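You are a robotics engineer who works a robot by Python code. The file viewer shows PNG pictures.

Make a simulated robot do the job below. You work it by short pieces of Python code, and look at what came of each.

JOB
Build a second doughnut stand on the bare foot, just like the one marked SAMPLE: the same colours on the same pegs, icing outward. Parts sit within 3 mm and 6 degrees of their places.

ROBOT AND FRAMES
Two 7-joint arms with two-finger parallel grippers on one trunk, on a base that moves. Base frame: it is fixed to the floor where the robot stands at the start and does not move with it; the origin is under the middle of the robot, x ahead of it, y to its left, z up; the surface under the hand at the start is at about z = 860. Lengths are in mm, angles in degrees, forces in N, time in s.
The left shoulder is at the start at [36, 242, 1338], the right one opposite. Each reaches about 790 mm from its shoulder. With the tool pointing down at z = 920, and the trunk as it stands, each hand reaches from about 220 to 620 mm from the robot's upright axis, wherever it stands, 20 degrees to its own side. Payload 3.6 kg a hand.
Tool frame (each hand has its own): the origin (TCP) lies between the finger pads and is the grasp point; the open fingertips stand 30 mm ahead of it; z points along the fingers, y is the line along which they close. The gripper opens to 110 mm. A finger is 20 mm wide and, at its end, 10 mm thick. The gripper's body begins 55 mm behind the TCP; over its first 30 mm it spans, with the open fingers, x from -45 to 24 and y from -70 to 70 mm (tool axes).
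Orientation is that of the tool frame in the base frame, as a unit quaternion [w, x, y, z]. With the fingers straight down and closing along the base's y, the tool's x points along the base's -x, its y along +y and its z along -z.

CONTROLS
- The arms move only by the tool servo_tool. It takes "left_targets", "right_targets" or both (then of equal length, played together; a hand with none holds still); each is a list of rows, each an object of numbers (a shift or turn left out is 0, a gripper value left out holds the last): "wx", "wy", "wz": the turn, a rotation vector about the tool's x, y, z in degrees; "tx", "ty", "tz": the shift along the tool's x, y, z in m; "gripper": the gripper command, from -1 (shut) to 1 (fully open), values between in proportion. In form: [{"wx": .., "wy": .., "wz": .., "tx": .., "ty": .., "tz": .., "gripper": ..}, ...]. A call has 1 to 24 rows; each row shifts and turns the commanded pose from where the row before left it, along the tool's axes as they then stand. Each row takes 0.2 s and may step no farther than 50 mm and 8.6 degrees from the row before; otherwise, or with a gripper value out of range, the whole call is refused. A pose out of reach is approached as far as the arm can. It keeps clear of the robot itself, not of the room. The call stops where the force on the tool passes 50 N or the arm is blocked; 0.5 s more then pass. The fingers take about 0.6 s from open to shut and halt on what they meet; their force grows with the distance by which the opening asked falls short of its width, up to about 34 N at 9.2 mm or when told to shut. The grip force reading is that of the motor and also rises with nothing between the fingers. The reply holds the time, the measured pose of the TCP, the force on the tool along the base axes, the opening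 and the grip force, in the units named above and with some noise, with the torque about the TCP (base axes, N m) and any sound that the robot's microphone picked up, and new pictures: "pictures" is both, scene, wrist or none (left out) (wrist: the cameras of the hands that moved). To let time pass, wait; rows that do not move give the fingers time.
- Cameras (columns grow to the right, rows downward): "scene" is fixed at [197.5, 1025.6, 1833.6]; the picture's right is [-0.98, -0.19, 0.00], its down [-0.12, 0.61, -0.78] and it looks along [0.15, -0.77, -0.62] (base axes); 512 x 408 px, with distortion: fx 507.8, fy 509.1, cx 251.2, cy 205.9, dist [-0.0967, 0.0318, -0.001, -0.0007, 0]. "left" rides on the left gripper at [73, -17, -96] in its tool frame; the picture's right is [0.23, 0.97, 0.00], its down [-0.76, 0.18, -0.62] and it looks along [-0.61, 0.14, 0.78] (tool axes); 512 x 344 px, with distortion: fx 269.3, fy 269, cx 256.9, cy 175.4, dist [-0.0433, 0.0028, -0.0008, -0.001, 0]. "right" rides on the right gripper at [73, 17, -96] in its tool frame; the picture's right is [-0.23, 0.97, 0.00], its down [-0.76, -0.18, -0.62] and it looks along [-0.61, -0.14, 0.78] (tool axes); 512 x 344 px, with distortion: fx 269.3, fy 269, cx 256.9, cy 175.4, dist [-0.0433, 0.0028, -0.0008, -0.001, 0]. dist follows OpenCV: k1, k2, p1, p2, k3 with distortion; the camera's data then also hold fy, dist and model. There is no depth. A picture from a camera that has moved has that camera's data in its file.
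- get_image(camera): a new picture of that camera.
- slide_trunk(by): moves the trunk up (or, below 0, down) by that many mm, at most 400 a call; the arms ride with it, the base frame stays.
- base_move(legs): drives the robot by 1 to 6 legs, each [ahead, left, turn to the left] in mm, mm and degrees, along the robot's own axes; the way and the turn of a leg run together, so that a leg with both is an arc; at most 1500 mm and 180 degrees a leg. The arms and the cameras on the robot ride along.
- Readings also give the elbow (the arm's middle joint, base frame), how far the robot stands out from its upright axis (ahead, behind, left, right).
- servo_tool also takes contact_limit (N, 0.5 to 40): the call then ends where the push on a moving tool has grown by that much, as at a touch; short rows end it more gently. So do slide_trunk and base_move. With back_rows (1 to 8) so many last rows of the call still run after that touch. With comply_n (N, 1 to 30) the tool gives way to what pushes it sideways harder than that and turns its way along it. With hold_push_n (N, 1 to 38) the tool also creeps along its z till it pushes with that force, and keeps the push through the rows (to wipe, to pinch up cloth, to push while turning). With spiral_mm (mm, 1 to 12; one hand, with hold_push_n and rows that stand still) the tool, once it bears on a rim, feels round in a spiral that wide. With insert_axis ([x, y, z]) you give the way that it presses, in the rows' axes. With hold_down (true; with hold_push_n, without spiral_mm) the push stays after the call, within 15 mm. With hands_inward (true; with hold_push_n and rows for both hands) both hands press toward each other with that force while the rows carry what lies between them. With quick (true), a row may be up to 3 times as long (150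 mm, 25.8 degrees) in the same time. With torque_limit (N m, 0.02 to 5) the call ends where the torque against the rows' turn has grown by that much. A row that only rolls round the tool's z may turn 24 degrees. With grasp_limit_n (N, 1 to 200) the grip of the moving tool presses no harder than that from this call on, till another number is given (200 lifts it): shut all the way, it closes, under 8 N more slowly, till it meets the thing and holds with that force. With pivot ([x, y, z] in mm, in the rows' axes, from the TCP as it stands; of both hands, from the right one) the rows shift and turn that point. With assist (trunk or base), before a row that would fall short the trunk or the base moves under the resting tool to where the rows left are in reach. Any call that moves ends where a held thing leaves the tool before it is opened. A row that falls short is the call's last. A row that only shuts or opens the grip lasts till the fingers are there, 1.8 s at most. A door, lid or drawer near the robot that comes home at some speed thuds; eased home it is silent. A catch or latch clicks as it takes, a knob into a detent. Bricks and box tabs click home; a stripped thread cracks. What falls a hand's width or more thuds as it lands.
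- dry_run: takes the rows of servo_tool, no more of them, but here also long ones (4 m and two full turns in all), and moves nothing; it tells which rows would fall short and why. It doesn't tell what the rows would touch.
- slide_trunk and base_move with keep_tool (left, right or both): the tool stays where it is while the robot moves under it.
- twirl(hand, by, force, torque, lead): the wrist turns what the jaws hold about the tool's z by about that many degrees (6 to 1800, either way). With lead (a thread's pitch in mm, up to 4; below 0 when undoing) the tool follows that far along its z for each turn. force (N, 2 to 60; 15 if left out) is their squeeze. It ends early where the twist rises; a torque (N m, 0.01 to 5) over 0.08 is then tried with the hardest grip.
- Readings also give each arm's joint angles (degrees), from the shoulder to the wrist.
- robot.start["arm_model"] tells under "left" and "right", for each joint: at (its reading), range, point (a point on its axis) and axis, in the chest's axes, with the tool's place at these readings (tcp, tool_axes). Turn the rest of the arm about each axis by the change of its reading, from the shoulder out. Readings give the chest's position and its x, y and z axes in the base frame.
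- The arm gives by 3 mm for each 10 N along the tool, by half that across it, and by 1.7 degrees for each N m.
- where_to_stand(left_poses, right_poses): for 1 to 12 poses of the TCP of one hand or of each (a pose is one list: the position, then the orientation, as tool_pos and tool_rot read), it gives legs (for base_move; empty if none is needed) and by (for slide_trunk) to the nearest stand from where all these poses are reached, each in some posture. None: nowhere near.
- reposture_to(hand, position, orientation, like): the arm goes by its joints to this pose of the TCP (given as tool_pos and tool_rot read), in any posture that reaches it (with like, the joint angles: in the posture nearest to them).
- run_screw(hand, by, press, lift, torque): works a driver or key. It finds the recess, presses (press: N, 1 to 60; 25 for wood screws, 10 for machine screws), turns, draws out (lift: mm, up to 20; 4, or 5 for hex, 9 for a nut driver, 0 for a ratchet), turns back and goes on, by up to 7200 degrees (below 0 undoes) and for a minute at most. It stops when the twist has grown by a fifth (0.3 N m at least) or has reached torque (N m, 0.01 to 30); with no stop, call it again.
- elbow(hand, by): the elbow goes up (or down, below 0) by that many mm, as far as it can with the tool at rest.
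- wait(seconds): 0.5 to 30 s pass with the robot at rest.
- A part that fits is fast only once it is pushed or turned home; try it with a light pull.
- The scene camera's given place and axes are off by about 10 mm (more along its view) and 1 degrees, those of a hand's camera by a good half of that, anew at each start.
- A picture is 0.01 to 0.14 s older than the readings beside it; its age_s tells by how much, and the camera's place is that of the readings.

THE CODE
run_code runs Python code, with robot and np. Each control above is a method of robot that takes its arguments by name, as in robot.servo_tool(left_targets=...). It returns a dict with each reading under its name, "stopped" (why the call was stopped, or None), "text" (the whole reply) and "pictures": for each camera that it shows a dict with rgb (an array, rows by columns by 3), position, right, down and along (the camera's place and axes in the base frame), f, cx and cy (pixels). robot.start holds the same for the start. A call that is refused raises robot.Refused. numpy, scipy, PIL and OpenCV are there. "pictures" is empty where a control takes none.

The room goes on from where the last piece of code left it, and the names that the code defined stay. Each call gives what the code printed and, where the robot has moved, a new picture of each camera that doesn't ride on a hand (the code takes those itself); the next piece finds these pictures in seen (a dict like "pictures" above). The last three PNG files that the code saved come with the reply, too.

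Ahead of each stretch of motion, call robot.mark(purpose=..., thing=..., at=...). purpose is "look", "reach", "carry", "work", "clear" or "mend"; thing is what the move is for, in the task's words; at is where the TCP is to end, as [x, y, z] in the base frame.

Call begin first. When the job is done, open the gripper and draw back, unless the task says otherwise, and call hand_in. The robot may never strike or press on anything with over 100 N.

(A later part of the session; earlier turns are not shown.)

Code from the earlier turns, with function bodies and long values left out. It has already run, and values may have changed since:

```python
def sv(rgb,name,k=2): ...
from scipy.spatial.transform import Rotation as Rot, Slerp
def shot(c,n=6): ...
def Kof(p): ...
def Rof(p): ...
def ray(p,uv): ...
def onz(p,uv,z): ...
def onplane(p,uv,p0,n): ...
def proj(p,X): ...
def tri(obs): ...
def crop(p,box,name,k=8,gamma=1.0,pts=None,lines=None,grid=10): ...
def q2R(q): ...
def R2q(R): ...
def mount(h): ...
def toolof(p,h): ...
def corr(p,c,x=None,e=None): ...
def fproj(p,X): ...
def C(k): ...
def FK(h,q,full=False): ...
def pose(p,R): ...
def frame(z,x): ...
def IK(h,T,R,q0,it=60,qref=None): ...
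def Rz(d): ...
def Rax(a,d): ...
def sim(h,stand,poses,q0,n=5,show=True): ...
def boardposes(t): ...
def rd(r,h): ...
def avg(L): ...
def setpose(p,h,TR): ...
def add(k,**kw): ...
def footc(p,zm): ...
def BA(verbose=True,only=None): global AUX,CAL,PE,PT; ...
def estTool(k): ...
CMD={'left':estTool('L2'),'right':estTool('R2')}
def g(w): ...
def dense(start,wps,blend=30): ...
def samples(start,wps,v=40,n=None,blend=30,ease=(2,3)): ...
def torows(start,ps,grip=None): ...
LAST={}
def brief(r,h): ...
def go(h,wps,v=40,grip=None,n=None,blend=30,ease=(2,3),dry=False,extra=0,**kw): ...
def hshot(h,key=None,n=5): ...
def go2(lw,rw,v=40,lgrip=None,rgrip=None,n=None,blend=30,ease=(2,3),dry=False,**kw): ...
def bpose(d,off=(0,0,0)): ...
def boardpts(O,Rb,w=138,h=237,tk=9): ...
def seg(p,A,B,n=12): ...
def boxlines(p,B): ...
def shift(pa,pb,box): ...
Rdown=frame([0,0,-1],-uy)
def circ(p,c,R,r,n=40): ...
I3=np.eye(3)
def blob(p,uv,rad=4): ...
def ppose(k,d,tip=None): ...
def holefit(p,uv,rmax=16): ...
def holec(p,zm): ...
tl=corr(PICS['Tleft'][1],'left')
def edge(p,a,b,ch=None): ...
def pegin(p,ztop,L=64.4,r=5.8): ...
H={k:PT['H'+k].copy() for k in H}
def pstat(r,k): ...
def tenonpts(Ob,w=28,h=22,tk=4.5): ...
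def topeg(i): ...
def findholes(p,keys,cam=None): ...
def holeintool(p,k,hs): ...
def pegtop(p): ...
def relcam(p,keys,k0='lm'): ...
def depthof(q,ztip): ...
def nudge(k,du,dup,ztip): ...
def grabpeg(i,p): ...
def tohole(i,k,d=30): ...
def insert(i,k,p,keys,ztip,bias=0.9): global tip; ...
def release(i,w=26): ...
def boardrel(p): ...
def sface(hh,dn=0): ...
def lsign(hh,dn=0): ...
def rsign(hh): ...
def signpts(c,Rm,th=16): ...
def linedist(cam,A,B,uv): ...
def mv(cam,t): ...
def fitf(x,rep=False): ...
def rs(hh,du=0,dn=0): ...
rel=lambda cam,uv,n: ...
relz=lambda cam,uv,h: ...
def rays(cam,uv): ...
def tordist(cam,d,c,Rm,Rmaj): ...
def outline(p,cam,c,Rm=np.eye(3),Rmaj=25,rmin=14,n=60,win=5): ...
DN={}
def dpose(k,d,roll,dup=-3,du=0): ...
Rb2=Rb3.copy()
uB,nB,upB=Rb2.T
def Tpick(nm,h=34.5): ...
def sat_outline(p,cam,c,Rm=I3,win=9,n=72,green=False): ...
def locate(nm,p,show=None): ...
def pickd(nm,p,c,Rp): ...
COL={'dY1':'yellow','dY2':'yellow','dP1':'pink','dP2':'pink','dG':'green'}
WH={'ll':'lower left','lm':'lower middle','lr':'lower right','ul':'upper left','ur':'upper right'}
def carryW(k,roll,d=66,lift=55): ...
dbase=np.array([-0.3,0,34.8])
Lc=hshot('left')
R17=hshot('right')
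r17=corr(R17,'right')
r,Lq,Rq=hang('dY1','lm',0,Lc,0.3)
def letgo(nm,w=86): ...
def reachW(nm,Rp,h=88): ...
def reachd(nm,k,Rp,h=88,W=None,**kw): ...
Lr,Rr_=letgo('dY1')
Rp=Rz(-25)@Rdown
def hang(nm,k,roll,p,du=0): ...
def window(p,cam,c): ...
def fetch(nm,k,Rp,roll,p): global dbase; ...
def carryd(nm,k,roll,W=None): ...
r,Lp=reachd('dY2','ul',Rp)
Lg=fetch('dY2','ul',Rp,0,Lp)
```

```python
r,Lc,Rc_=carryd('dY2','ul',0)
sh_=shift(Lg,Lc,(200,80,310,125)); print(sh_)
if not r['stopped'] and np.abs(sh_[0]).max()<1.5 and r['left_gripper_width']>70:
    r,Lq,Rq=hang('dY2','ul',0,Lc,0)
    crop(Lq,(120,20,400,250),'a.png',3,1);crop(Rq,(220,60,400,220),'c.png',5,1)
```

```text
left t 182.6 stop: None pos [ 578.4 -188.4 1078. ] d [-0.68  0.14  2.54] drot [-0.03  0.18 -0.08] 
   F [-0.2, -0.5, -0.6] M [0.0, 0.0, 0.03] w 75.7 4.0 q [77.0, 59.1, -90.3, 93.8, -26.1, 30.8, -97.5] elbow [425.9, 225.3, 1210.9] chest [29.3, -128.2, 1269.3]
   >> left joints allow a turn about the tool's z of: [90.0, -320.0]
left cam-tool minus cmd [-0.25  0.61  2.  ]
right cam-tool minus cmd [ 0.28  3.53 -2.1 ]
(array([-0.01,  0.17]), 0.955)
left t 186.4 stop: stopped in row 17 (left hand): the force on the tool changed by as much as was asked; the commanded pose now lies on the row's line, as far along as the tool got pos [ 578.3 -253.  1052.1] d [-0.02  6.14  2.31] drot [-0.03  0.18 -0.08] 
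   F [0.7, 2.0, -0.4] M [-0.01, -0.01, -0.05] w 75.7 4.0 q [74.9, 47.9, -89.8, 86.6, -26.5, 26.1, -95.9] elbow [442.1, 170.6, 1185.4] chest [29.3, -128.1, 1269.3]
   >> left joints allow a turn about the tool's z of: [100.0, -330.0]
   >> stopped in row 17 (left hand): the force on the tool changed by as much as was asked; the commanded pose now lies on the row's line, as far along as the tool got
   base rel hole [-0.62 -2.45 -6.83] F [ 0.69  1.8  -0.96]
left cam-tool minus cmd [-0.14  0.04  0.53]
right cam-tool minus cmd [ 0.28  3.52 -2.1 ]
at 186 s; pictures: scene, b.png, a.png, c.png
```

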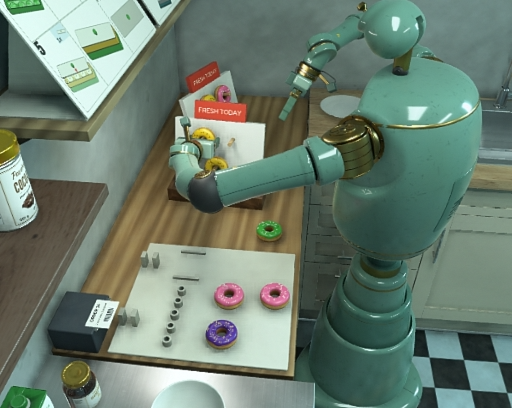

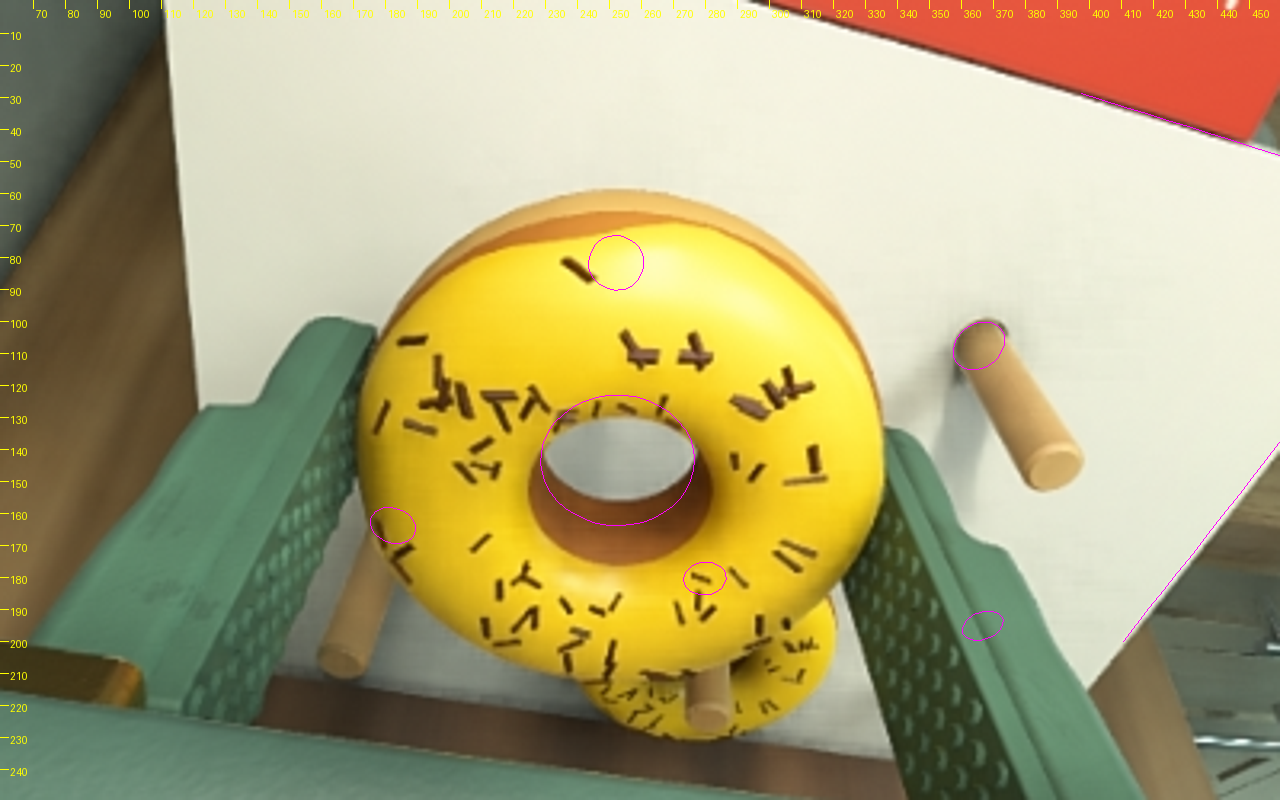

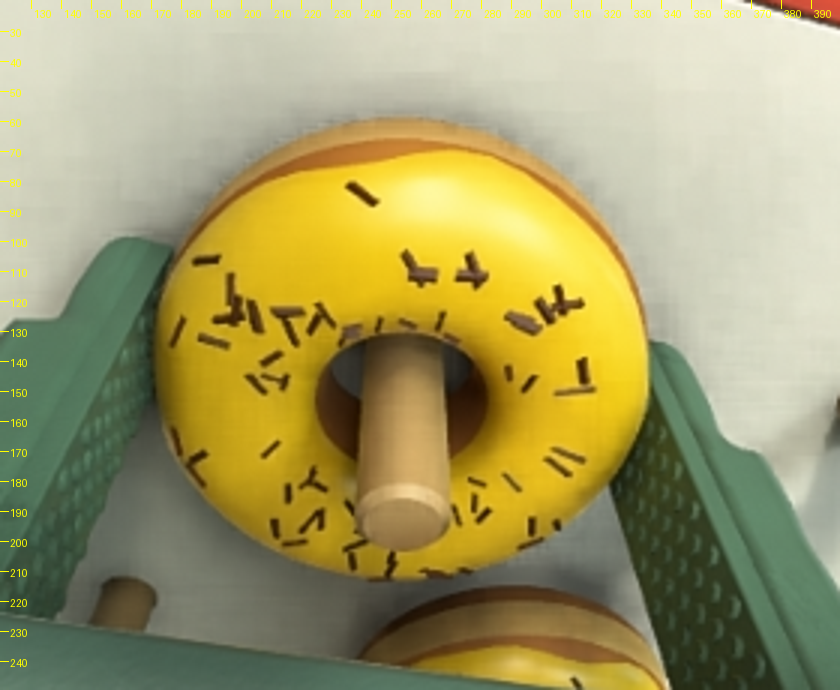

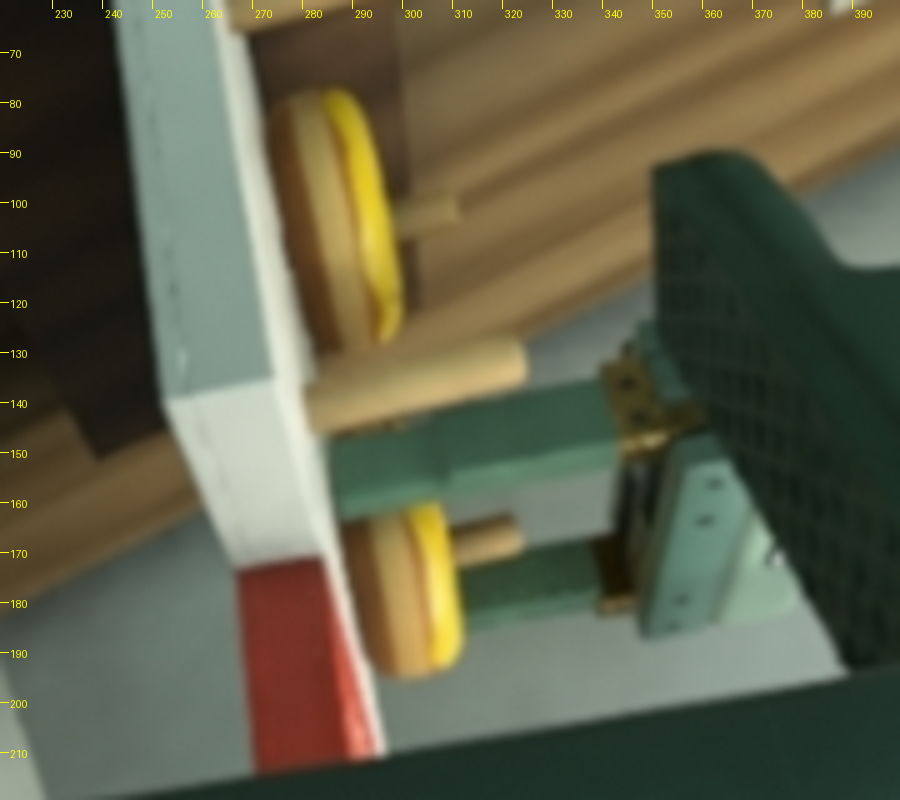

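```python
Lr,Rr_=letgo('dY2')
Rp=Rz(-28)@Rdown
r,Lp=reachd('dP1','ll',Rp)
assert not r['stopped']
Lg=fetch('dP1','ll',Rp,-55,Lp)
go('left',carryW('ll',-55)+[dpose('ll',-9,-55,-7.5)],dry=True)
crop(Lg,(120,20,400,250),'a.png',3,1,lines=[circ(tl,[0,0,dbase[2]-15.8],I3,11.5)])
crop(Lr,(60,0,460,250),'b.png',3,1);crop(Rr_,(220,60,400,220),'c.png',5,1)
```

```text
left t 188.1 stop: None pos [ 576.7 -190.2 1071.7] d [-1.84 -0.42  0.63] drot [ 0.02 -0.02  0.11] 
   F [0.1, 0.4, 1.3] M [0.03, 0.0, -0.01] w 86.6 0.0 q [74.8, 58.7, -88.2, 93.6, -27.7, 30.7, -97.0] elbow [424.9, 222.8, 1207.5] chest [29.2, -127.9, 1269.3]
   >> left joints allow a turn about the tool's z of: [90.0, -320.0]
left cam-tool minus cmd [-1.32  0.28  1.09]
right cam-tool minus cmd [ 0.08  3.73 -2.1 ]
left t 191.5 stop: None pos [404.2 192.  952.3] d [ 1.   -1.22 -1.4 ] drot [-0.48  0.1   0.17] 
   F [0.3, -0.8, 0.0] M [0.01, -0.02, 0.03] w 94.6 0.1 q [92.0, 109.1, -116.5, 131.4, -132.1, 79.9, -84.5] elbow [222.9, 383.9, 1254.7] chest [30.4, -128.8, 1269.7]
   >> left joints allow a turn about the tool's z of: [90.0, -290.0]
left cam-tool minus cmd [ 0.09 -0.36 -1.45]
   dP1 shift [1.26 2.22] R 38.80164949879436 inl 53 72
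left t 192.8 stop: None pos [404.9 193.  900.5] d [ 0.79 -0.95  0.3 ] drot [-0.1  -0.06  0.07] 
   F [-0.2, 0.4, 0.8] M [0.0, -0.02, -0.01] w 91.3 0.0 q [89.8, 102.4, -125.6, 125.5, -134.0, 67.3, -75.7] elbow [253.3, 372.4, 1255.3] chest [30.6, -128.8, 1269.7]
   >> left joints allow a turn about the tool's z of: [100.0, -260.0]
left t 194.3 stop: None pos [404.4 193.  900.8] d [ 0.29 -0.95  0.6 ] drot [ 0.25 -0.38  0.17] 
   F [0.0, -1.0, 1.6] M [0.0, -0.02, -0.01] w 75.4 7.2 q [89.6, 102.5, -125.5, 125.8, -134.4, 67.3, -75.3] elbow [254.5, 377.5, 1256.1] chest [30.5, -129.0, 1269.7]
   >> left_mean force: [0.07, 0.01, 0.63]
   >> right_mean force: [0.05, 0.0, 0.05]
   >> left joints allow a turn about the tool's z of: [100.0, -260.0]
left cam-tool minus cmd [ 1.1   1.05 -0.81]
18 rows
every row is in reach
at 194 s; pictures: scene, a.png, b.png, c.png
```

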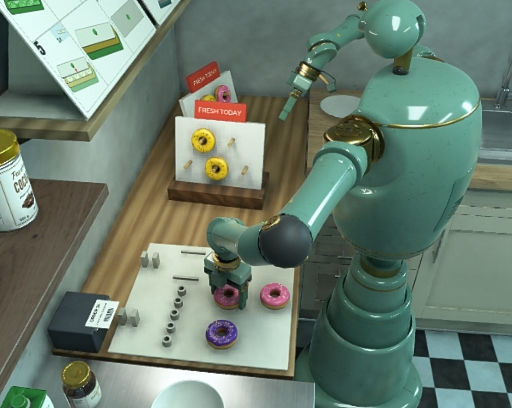

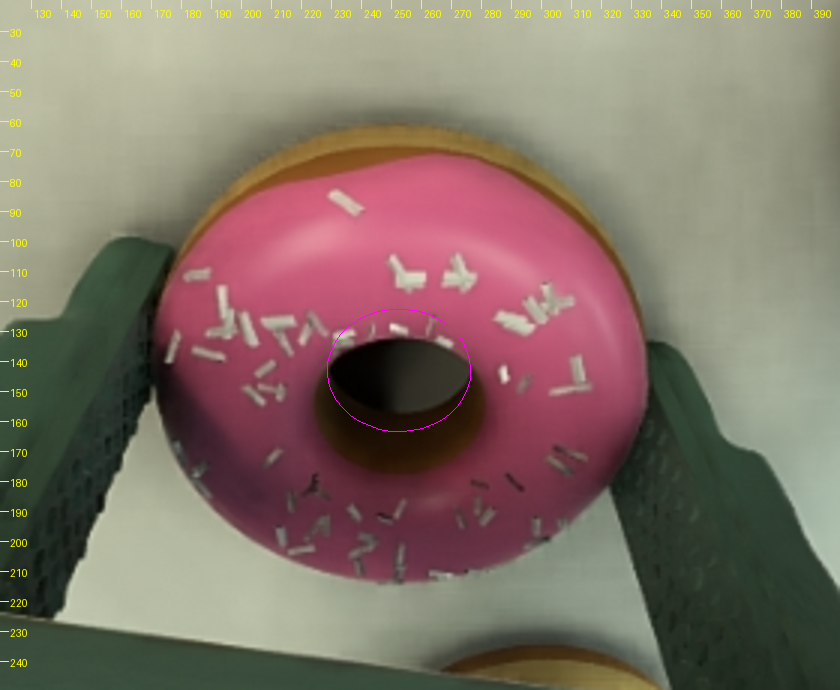

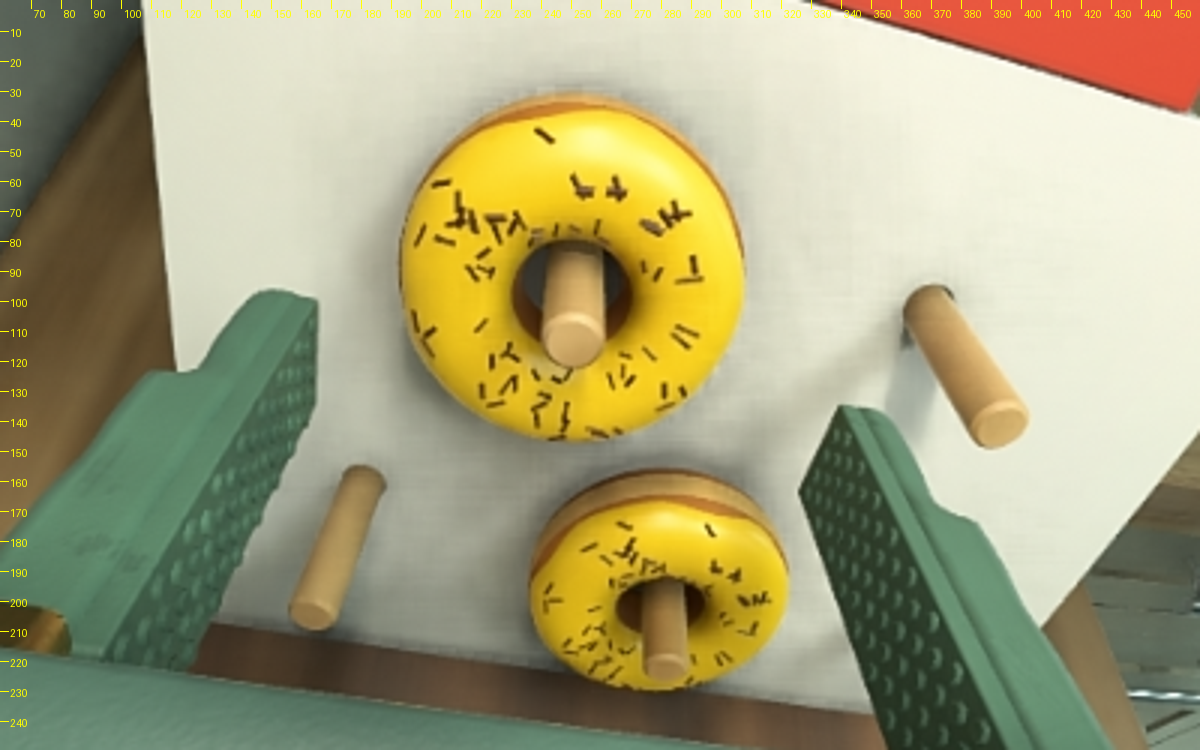

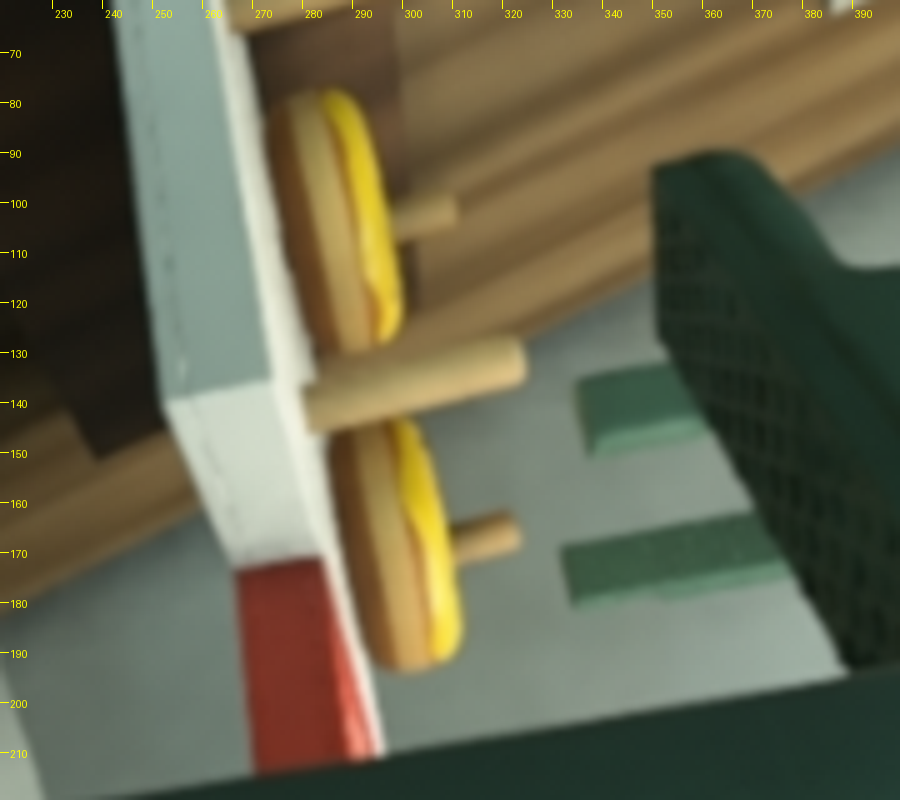

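```python
def hang(nm,k,roll,p,du=0):
    CMD['left']=avg([toolof(p,'left'),toolof(p,'left'),CMD['left']])
    robot.mark(purpose='carry',thing=f'{COL[nm]} doughnut onto the {WH[k]} peg',at=dpose(k,0,roll,-7.5)[0].tolist())
    r=go('left',[dpose(k,52,roll,-3.5,du-.3),dpose(k,22,roll,-4,du-.3),dpose(k,1,roll,-7.7,du/3-.3),dpose(k,-9,roll,-7.7,du/3-.3)],v=5,ease=(0,2),blend=5,contact_limit=3)
    T,R=rd(r,'left'); print('   base rel hole',Rb2.T@(T+R@dbase-H[k]),'F',Rb2.T@r['left_wrist_force'])
    return r,hshot('left'),hshot('right')
dbase[0]=-1.1
r,Lc,Rc_=carryd('dP1','ll',-55)
sh_=shift(Lg,Lc,(200,80,310,125)); print(sh_)
if not r['stopped'] and np.abs(sh_[0]).max()<1.5 and r['left_gripper_width']>70:
    r,Lq,Rq=hang('dP1','ll',-55,Lc,0.8)
    crop(Lq,(60,0,460,250),'a.png',3,1);crop(Rq,(220,60,400,220),'c.png',5,1)
```

```text
left t 198.4 stop: None pos [ 622.5 -165.6  993.2] d [-0.73 -1.48 -1.32] drot [ 0.04 -0.42  0.01] 
   F [-0.4, 0.2, -1.4] M [0.03, -0.01, 0.01] w 75.4 7.9 q [61.0, 51.2, -77.1, 72.4, -31.3, 46.4, -167.9] elbow [420.0, 198.3, 1149.5] chest [30.6, -129.5, 1268.3]
   >> left joints allow a turn about the tool's z of: [10.0, -360.0]
left cam-tool minus cmd [-0.43 -0.28 -2.05]
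right cam-tool minus cmd [ 0.36  3.34 -2.23]
(array([-0.14, -0.87]), 0.599)
left t 202.0 stop: stopped in row 16 (left hand): the force on the tool changed by as much as was asked; the commanded pose now lies on the row's line, as far along as the tool got pos [ 622.5 -229.7  970.2] d [-0.44  4.91  1.73] drot [-0.01 -0.34  0.13] 
   F [1.4, -0.2, 2.0] M [-0.07, -0.03, 0.02] w 75.4 7.2 q [59.4, 39.8, -73.8, 63.7, -36.6, 44.3, -165.4] elbow [427.3, 141.4, 1125.5] chest [29.0, -127.2, 1269.7]
   >> left joints allow a turn about the tool's z of: [10.0, -360.0]
   >> stopped in row 16 (left hand): the force on the tool changed by as much as was asked; the commanded pose now lies on the row's line, as far along as the tool got
   base rel hole [-0.36 -3.8  -7.44] F [1.41 0.39 1.97]
left cam-tool minus cmd [-0.5   1.79  0.44]
right cam-tool minus cmd [ 0.18  3.43 -2.2 ]
at 202 s; pictures: scene, b.png, a.png, c.png
```

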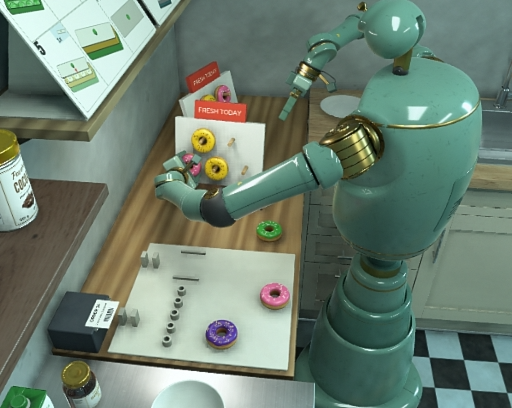

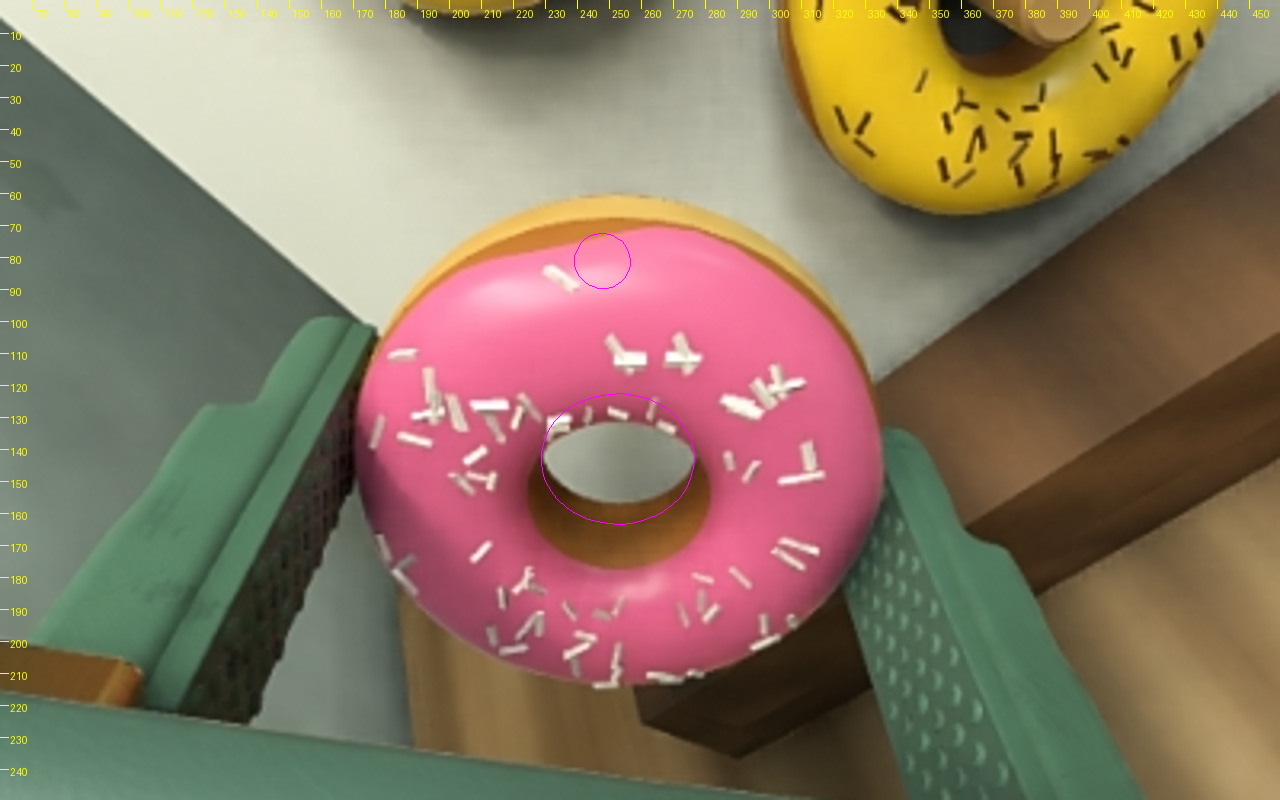

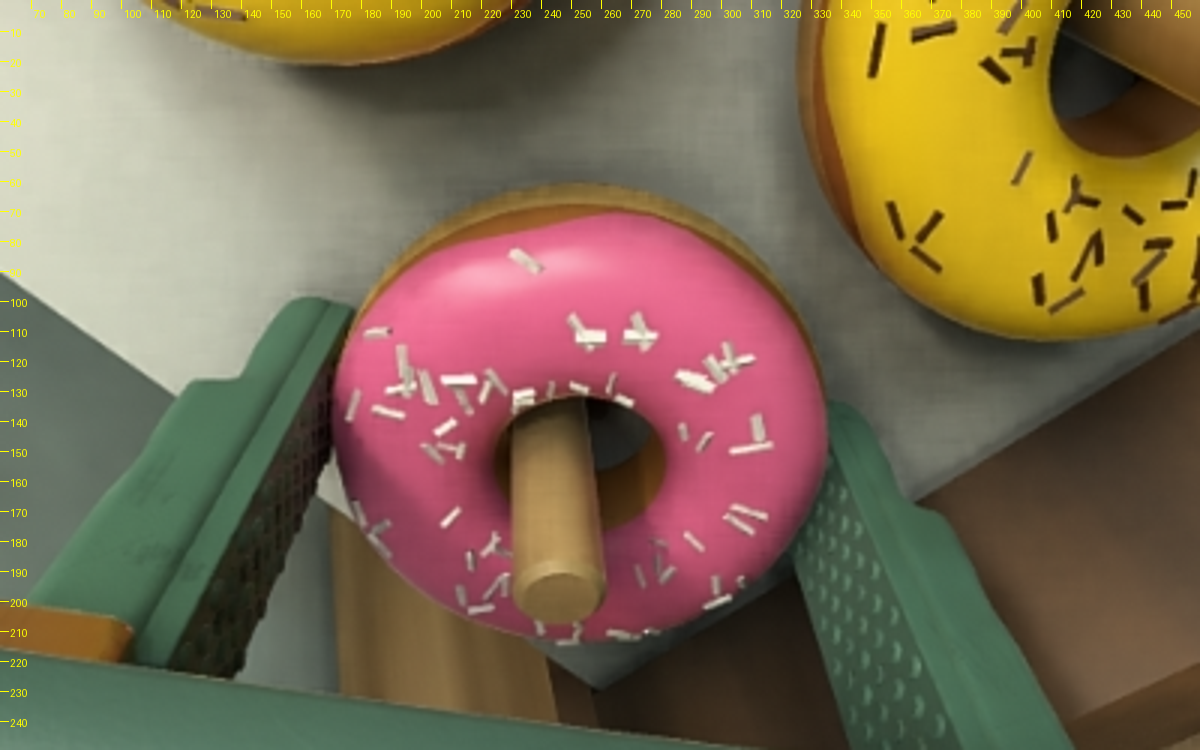

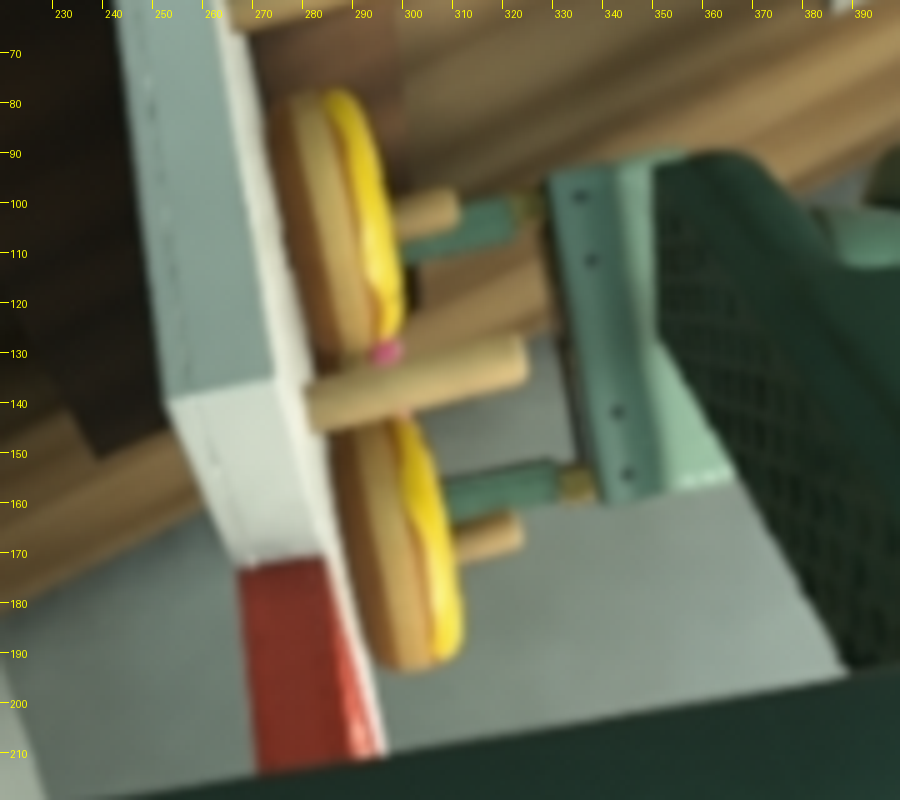

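```python
Lr,Rr_=letgo('dP1')
robot.mark(purpose='reach',thing='pink doughnut for the upper right peg',at=Tpick('dP2').tolist())
r=robot.slide_trunk(by=90,keep_tool='both'); LAST['r']=r; brief(r,'left'); brief(r,'right')
Lr2=hshot('left'); CMD['left']=toolof(Lr2,'left')
Rp=Rz(-40)@Rdown
go('left',reachW('dP2',Rp,82)+[(Tpick('dP2'),Rp)],dry=True)
crop(Lr,(60,0,460,250),'b.png',3,1);crop(Rr_,(220,60,400,220),'c.png',5,1)
```

```text
left t 203.7 stop: None pos [ 622.6 -164.2  987.9] d [-0.14  2.28 -1.27] drot [-0.  0.  0.] 
   F [0.4, -0.3, 0.3] M [-0.02, -0.03, 0.01] w 85.5 0.0 q [57.4, 50.1, -71.5, 71.3, -36.6, 47.8, -166.1] elbow [416.4, 197.4, 1141.8] chest [29.0, -127.1, 1269.7]
   >> left joints allow a turn about the tool's z of: [10.0, -360.0]
left cam-tool minus cmd [ 0.25  0.89 -0.78]
right cam-tool minus cmd [ 0.17  3.33 -2.21]
left t 205.4 stop: None pos [ 624.1 -166.2  989.2] d [1.36 0.28 0.03] drot [-0.  0.  0.] 
   F [-0.9, -0.5, -0.3] M [-0.02, -0.01, -0.01] w 85.5 0.0 q [43.2, 34.6, -47.6, 50.5, -61.2, 63.5, -172.7] elbow [387.1, 144.8, 1150.6] chest [17.7, -121.6, 1340.1]
   >> left hand out of reach, approached as far as the arm can: row 1
right t 205.4 stop: None pos [ 326.8 -328.5 1154.4] d [ 0.36  1.27 -1.78] drot [ 0.22  0.09 -0.12] 
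   F [-0.5, 0.1, 0.0] M [-0.02, -0.01, 0.0] w 109.8 0.1 q [99.4, 37.7, -101.4, 126.9, -125.8, 65.7, -124.9] elbow [84.8, -614.7, 1366.2] chest [17.7, -121.6, 1340.1]
   >> left hand out of reach, approached as far as the arm can: row 1
left cam-tool minus cmd [ 0.59  1.68 -0.77]
17 rows
every row is in reach
at 205 s; pictures: scene, b.png, c.png
```

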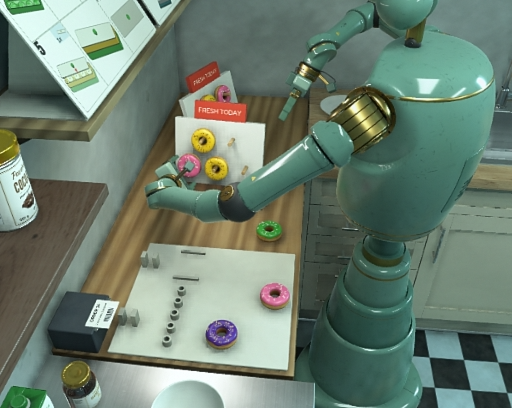

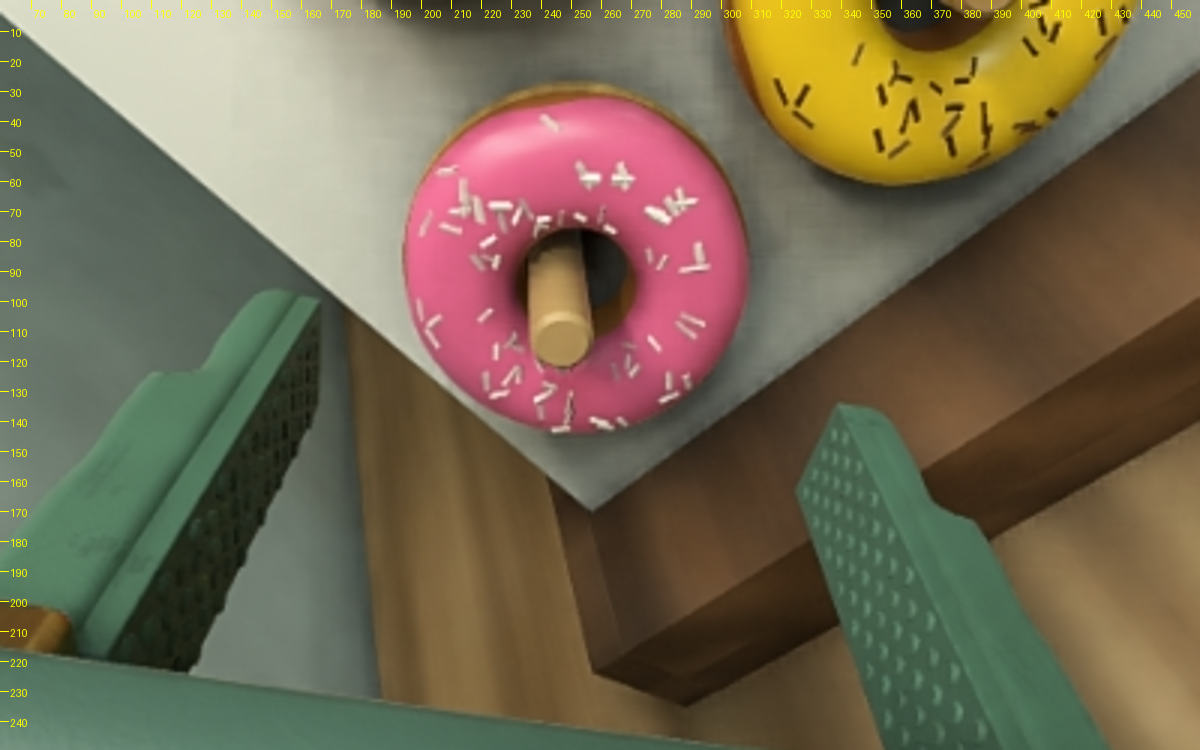

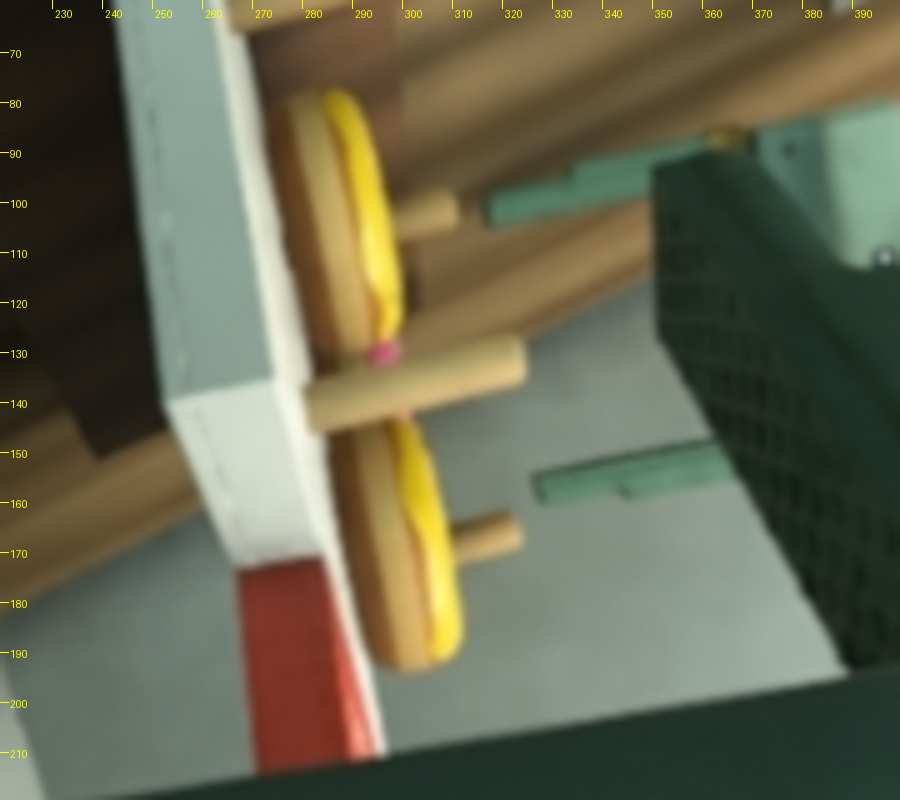

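```python
r,Lp=reachd('dP2','ur',Rp,82)
assert not r['stopped']
Lg=fetch('dP2','ur',Rp,-55,Lp)
go('left',carryW('ur',-55)+[dpose('ur',-9,-55,-7.5)],dry=True)
crop(Lg,(120,20,400,250),'b.png',3,1,lines=[circ(tl,[0,0,dbase[2]-15.8],I3,11.5)])
```

```text
left t 209.0 stop: None pos [288.2 174.5 951.3] d [-0.84  1.78  3.6 ] drot [-0.26  0.25 -0.62] 
   F [0.2, -0.5, -0.6] M [0.04, -0.02, 0.05] w 94.7 0.0 q [18.5, 98.7, -82.0, 139.8, -159.8, 53.6, -48.4] elbow [283.7, 365.1, 1355.1] chest [17.4, -121.5, 1340.1]
   >> left joints allow a turn about the tool's z of: [130.0, -230.0]
left cam-tool minus cmd [-0.09  2.02  3.45]
   dP2 shift [1.5  2.57] R 38.56790032656278 inl 56 72
left t 210.1 stop: None pos [291.5 175.3 900.6] d [1.61 1.4  0.4 ] drot [ 0.1   0.31 -0.  ] 
   F [-0.9, 0.0, 1.1] M [-0.01, -0.03, 0.03] w 91.5 0.0 q [16.6, 90.0, -83.5, 130.8, -163.8, 52.5, -45.9] elbow [291.7, 358.8, 1312.8] chest [17.3, -121.4, 1340.1]
   >> left joints allow a turn about the tool's z of: [120.0, -210.0]
left t 211.7 stop: None pos [291.8 175.2 900.9] d [1.91 1.3  0.7 ] drot [ 0.1   0.31 -0.  ] 
   F [-0.1, 0.0, 0.2] M [0.02, -0.01, 0.03] w 75.2 5.1 q [16.6, 90.0, -83.4, 130.8, -163.6, 52.6, -46.0] elbow [291.7, 358.8, 1312.8] chest [17.3, -121.5, 1340.1]
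   >> left_mean force: [0.06, -0.13, -0.09]
   >> right_mean force: [0.01, -0.12, 0.01]
   >> left joints allow a turn about the tool's z of: [120.0, -210.0]
left cam-tool minus cmd [ 2.56  2.17 -0.02]
17 rows
every row is in reach
at 212 s; pictures: scene, a.png, b.png
```

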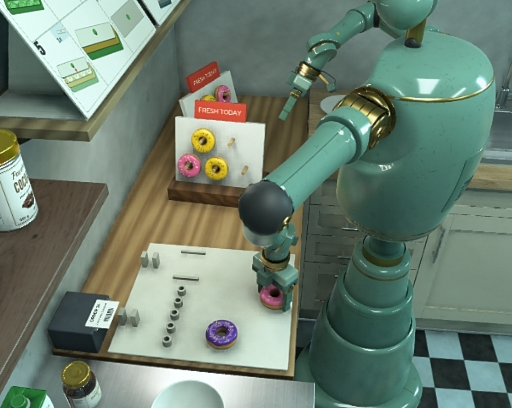

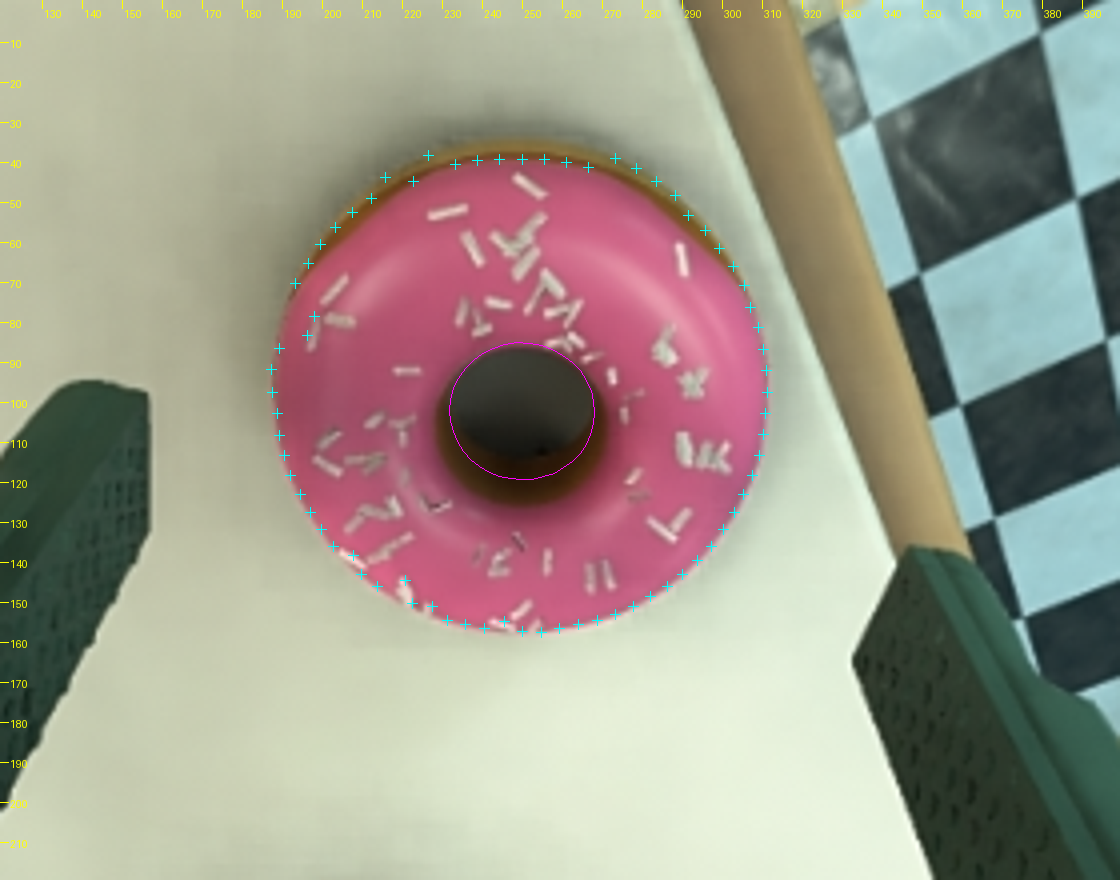

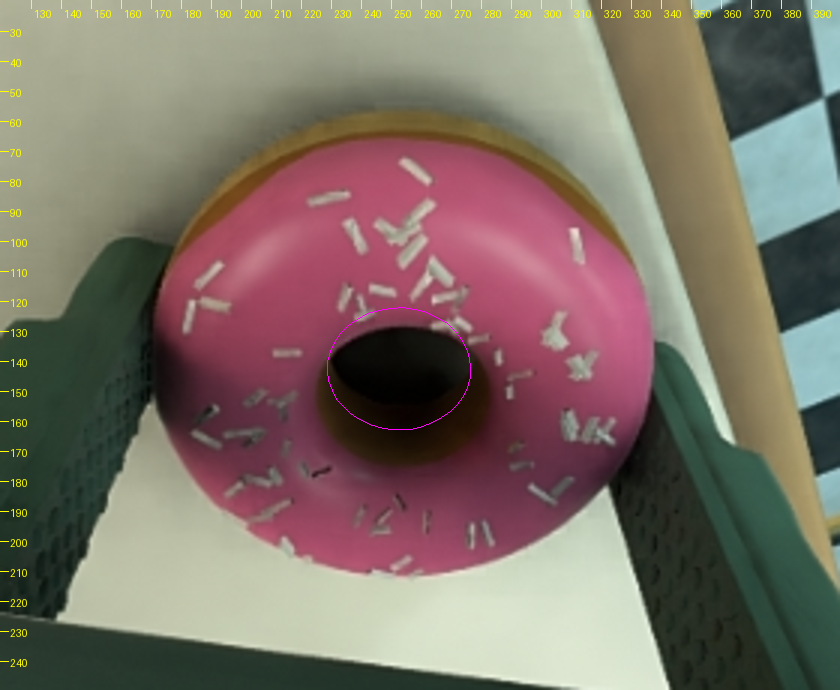

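```python
def slip(a,b): return abs(edge(a,(253,48),(253,62))[1]-edge(b,(253,48),(253,62))[1]),abs(edge(a,(250,124),(250,138))[1]-edge(b,(250,124),(250,138))[1])
dbase[0]=0.5
CMD['left']=(CMD['left'][0]+[1.8,1.5,0.3],CMD['left'][1])
r,Lc,Rc_=carryd('dP2','ur',-55)
sh_=shift(Lg,Lc,(200,80,310,125)); print(sh_,slip(Lg,Lc))
if not r['stopped'] and np.abs(sh_[0]).max()<1.5 and r['left_gripper_width']>70 and np.linalg.norm(toolof(Lc,'left')[0]-CMD['left'][0])<6:
    r,Lq,Rq=hang('dP2','ur',-55,Lc,0)
    crop(Lq,(60,0,460,250),'a.png',3,1);crop(Rq,(220,60,400,220),'c.png',5,1)
```

```text
left t 215.9 stop: None pos [ 490.7 -190.4 1074. ] d [ 0.99 -3.32 -1.03] drot [0.04 0.08 0.09] 
   F [0.4, 0.2, -0.3] M [0.01, 0.03, 0.02] w 75.2 5.7 q [36.7, 55.1, -56.7, 103.6, -62.6, 26.7, -132.6] elbow [361.5, 245.3, 1181.7] chest [17.3, -121.5, 1340.6]
   >> left joints allow a turn about the tool's z of: [40.0, -360.0]
left cam-tool minus cmd [ 3.27 -1.64 -1.91]
right cam-tool minus cmd [ 0.29  3.32 -1.98]
(array([-0.86,  0.11]), 0.477) (np.float64(1.8129496402877692), np.float64(0.20143884892087272))
left t 219.4 stop: stopped in row 15 (left hand): the force on the tool changed by as much as was asked; the commanded pose now lies on the row's line, as far along as the tool got pos [ 488.6 -249.1 1051.5] d [-0.55  8.46  2.52] drot [0.04 0.08 0.09] 
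   F [-1.0, 1.4, 0.9] M [-0.02, 0.02, 0.01] w 75.2 5.2 q [41.7, 45.0, -62.8, 96.3, -68.3, 23.0, -127.2] elbow [376.0, 194.8, 1161.9] chest [17.2, -121.6, 1340.6]
   >> left joints allow a turn about the tool's z of: [50.0, -360.0]
   >> stopped in row 15 (left hand): the force on the tool changed by as much as was asked; the commanded pose now lies on the row's line, as far along as the tool got
   base rel hole [-0.85 -0.17 -7.74] F [-1.    1.6   0.46]
left cam-tool minus cmd [ 0.88  0.35 -0.6 ]
right cam-tool minus cmd [ 0.18  3.23 -1.99]
at 219 s; pictures: scene, b.png, a.png, c.png
```

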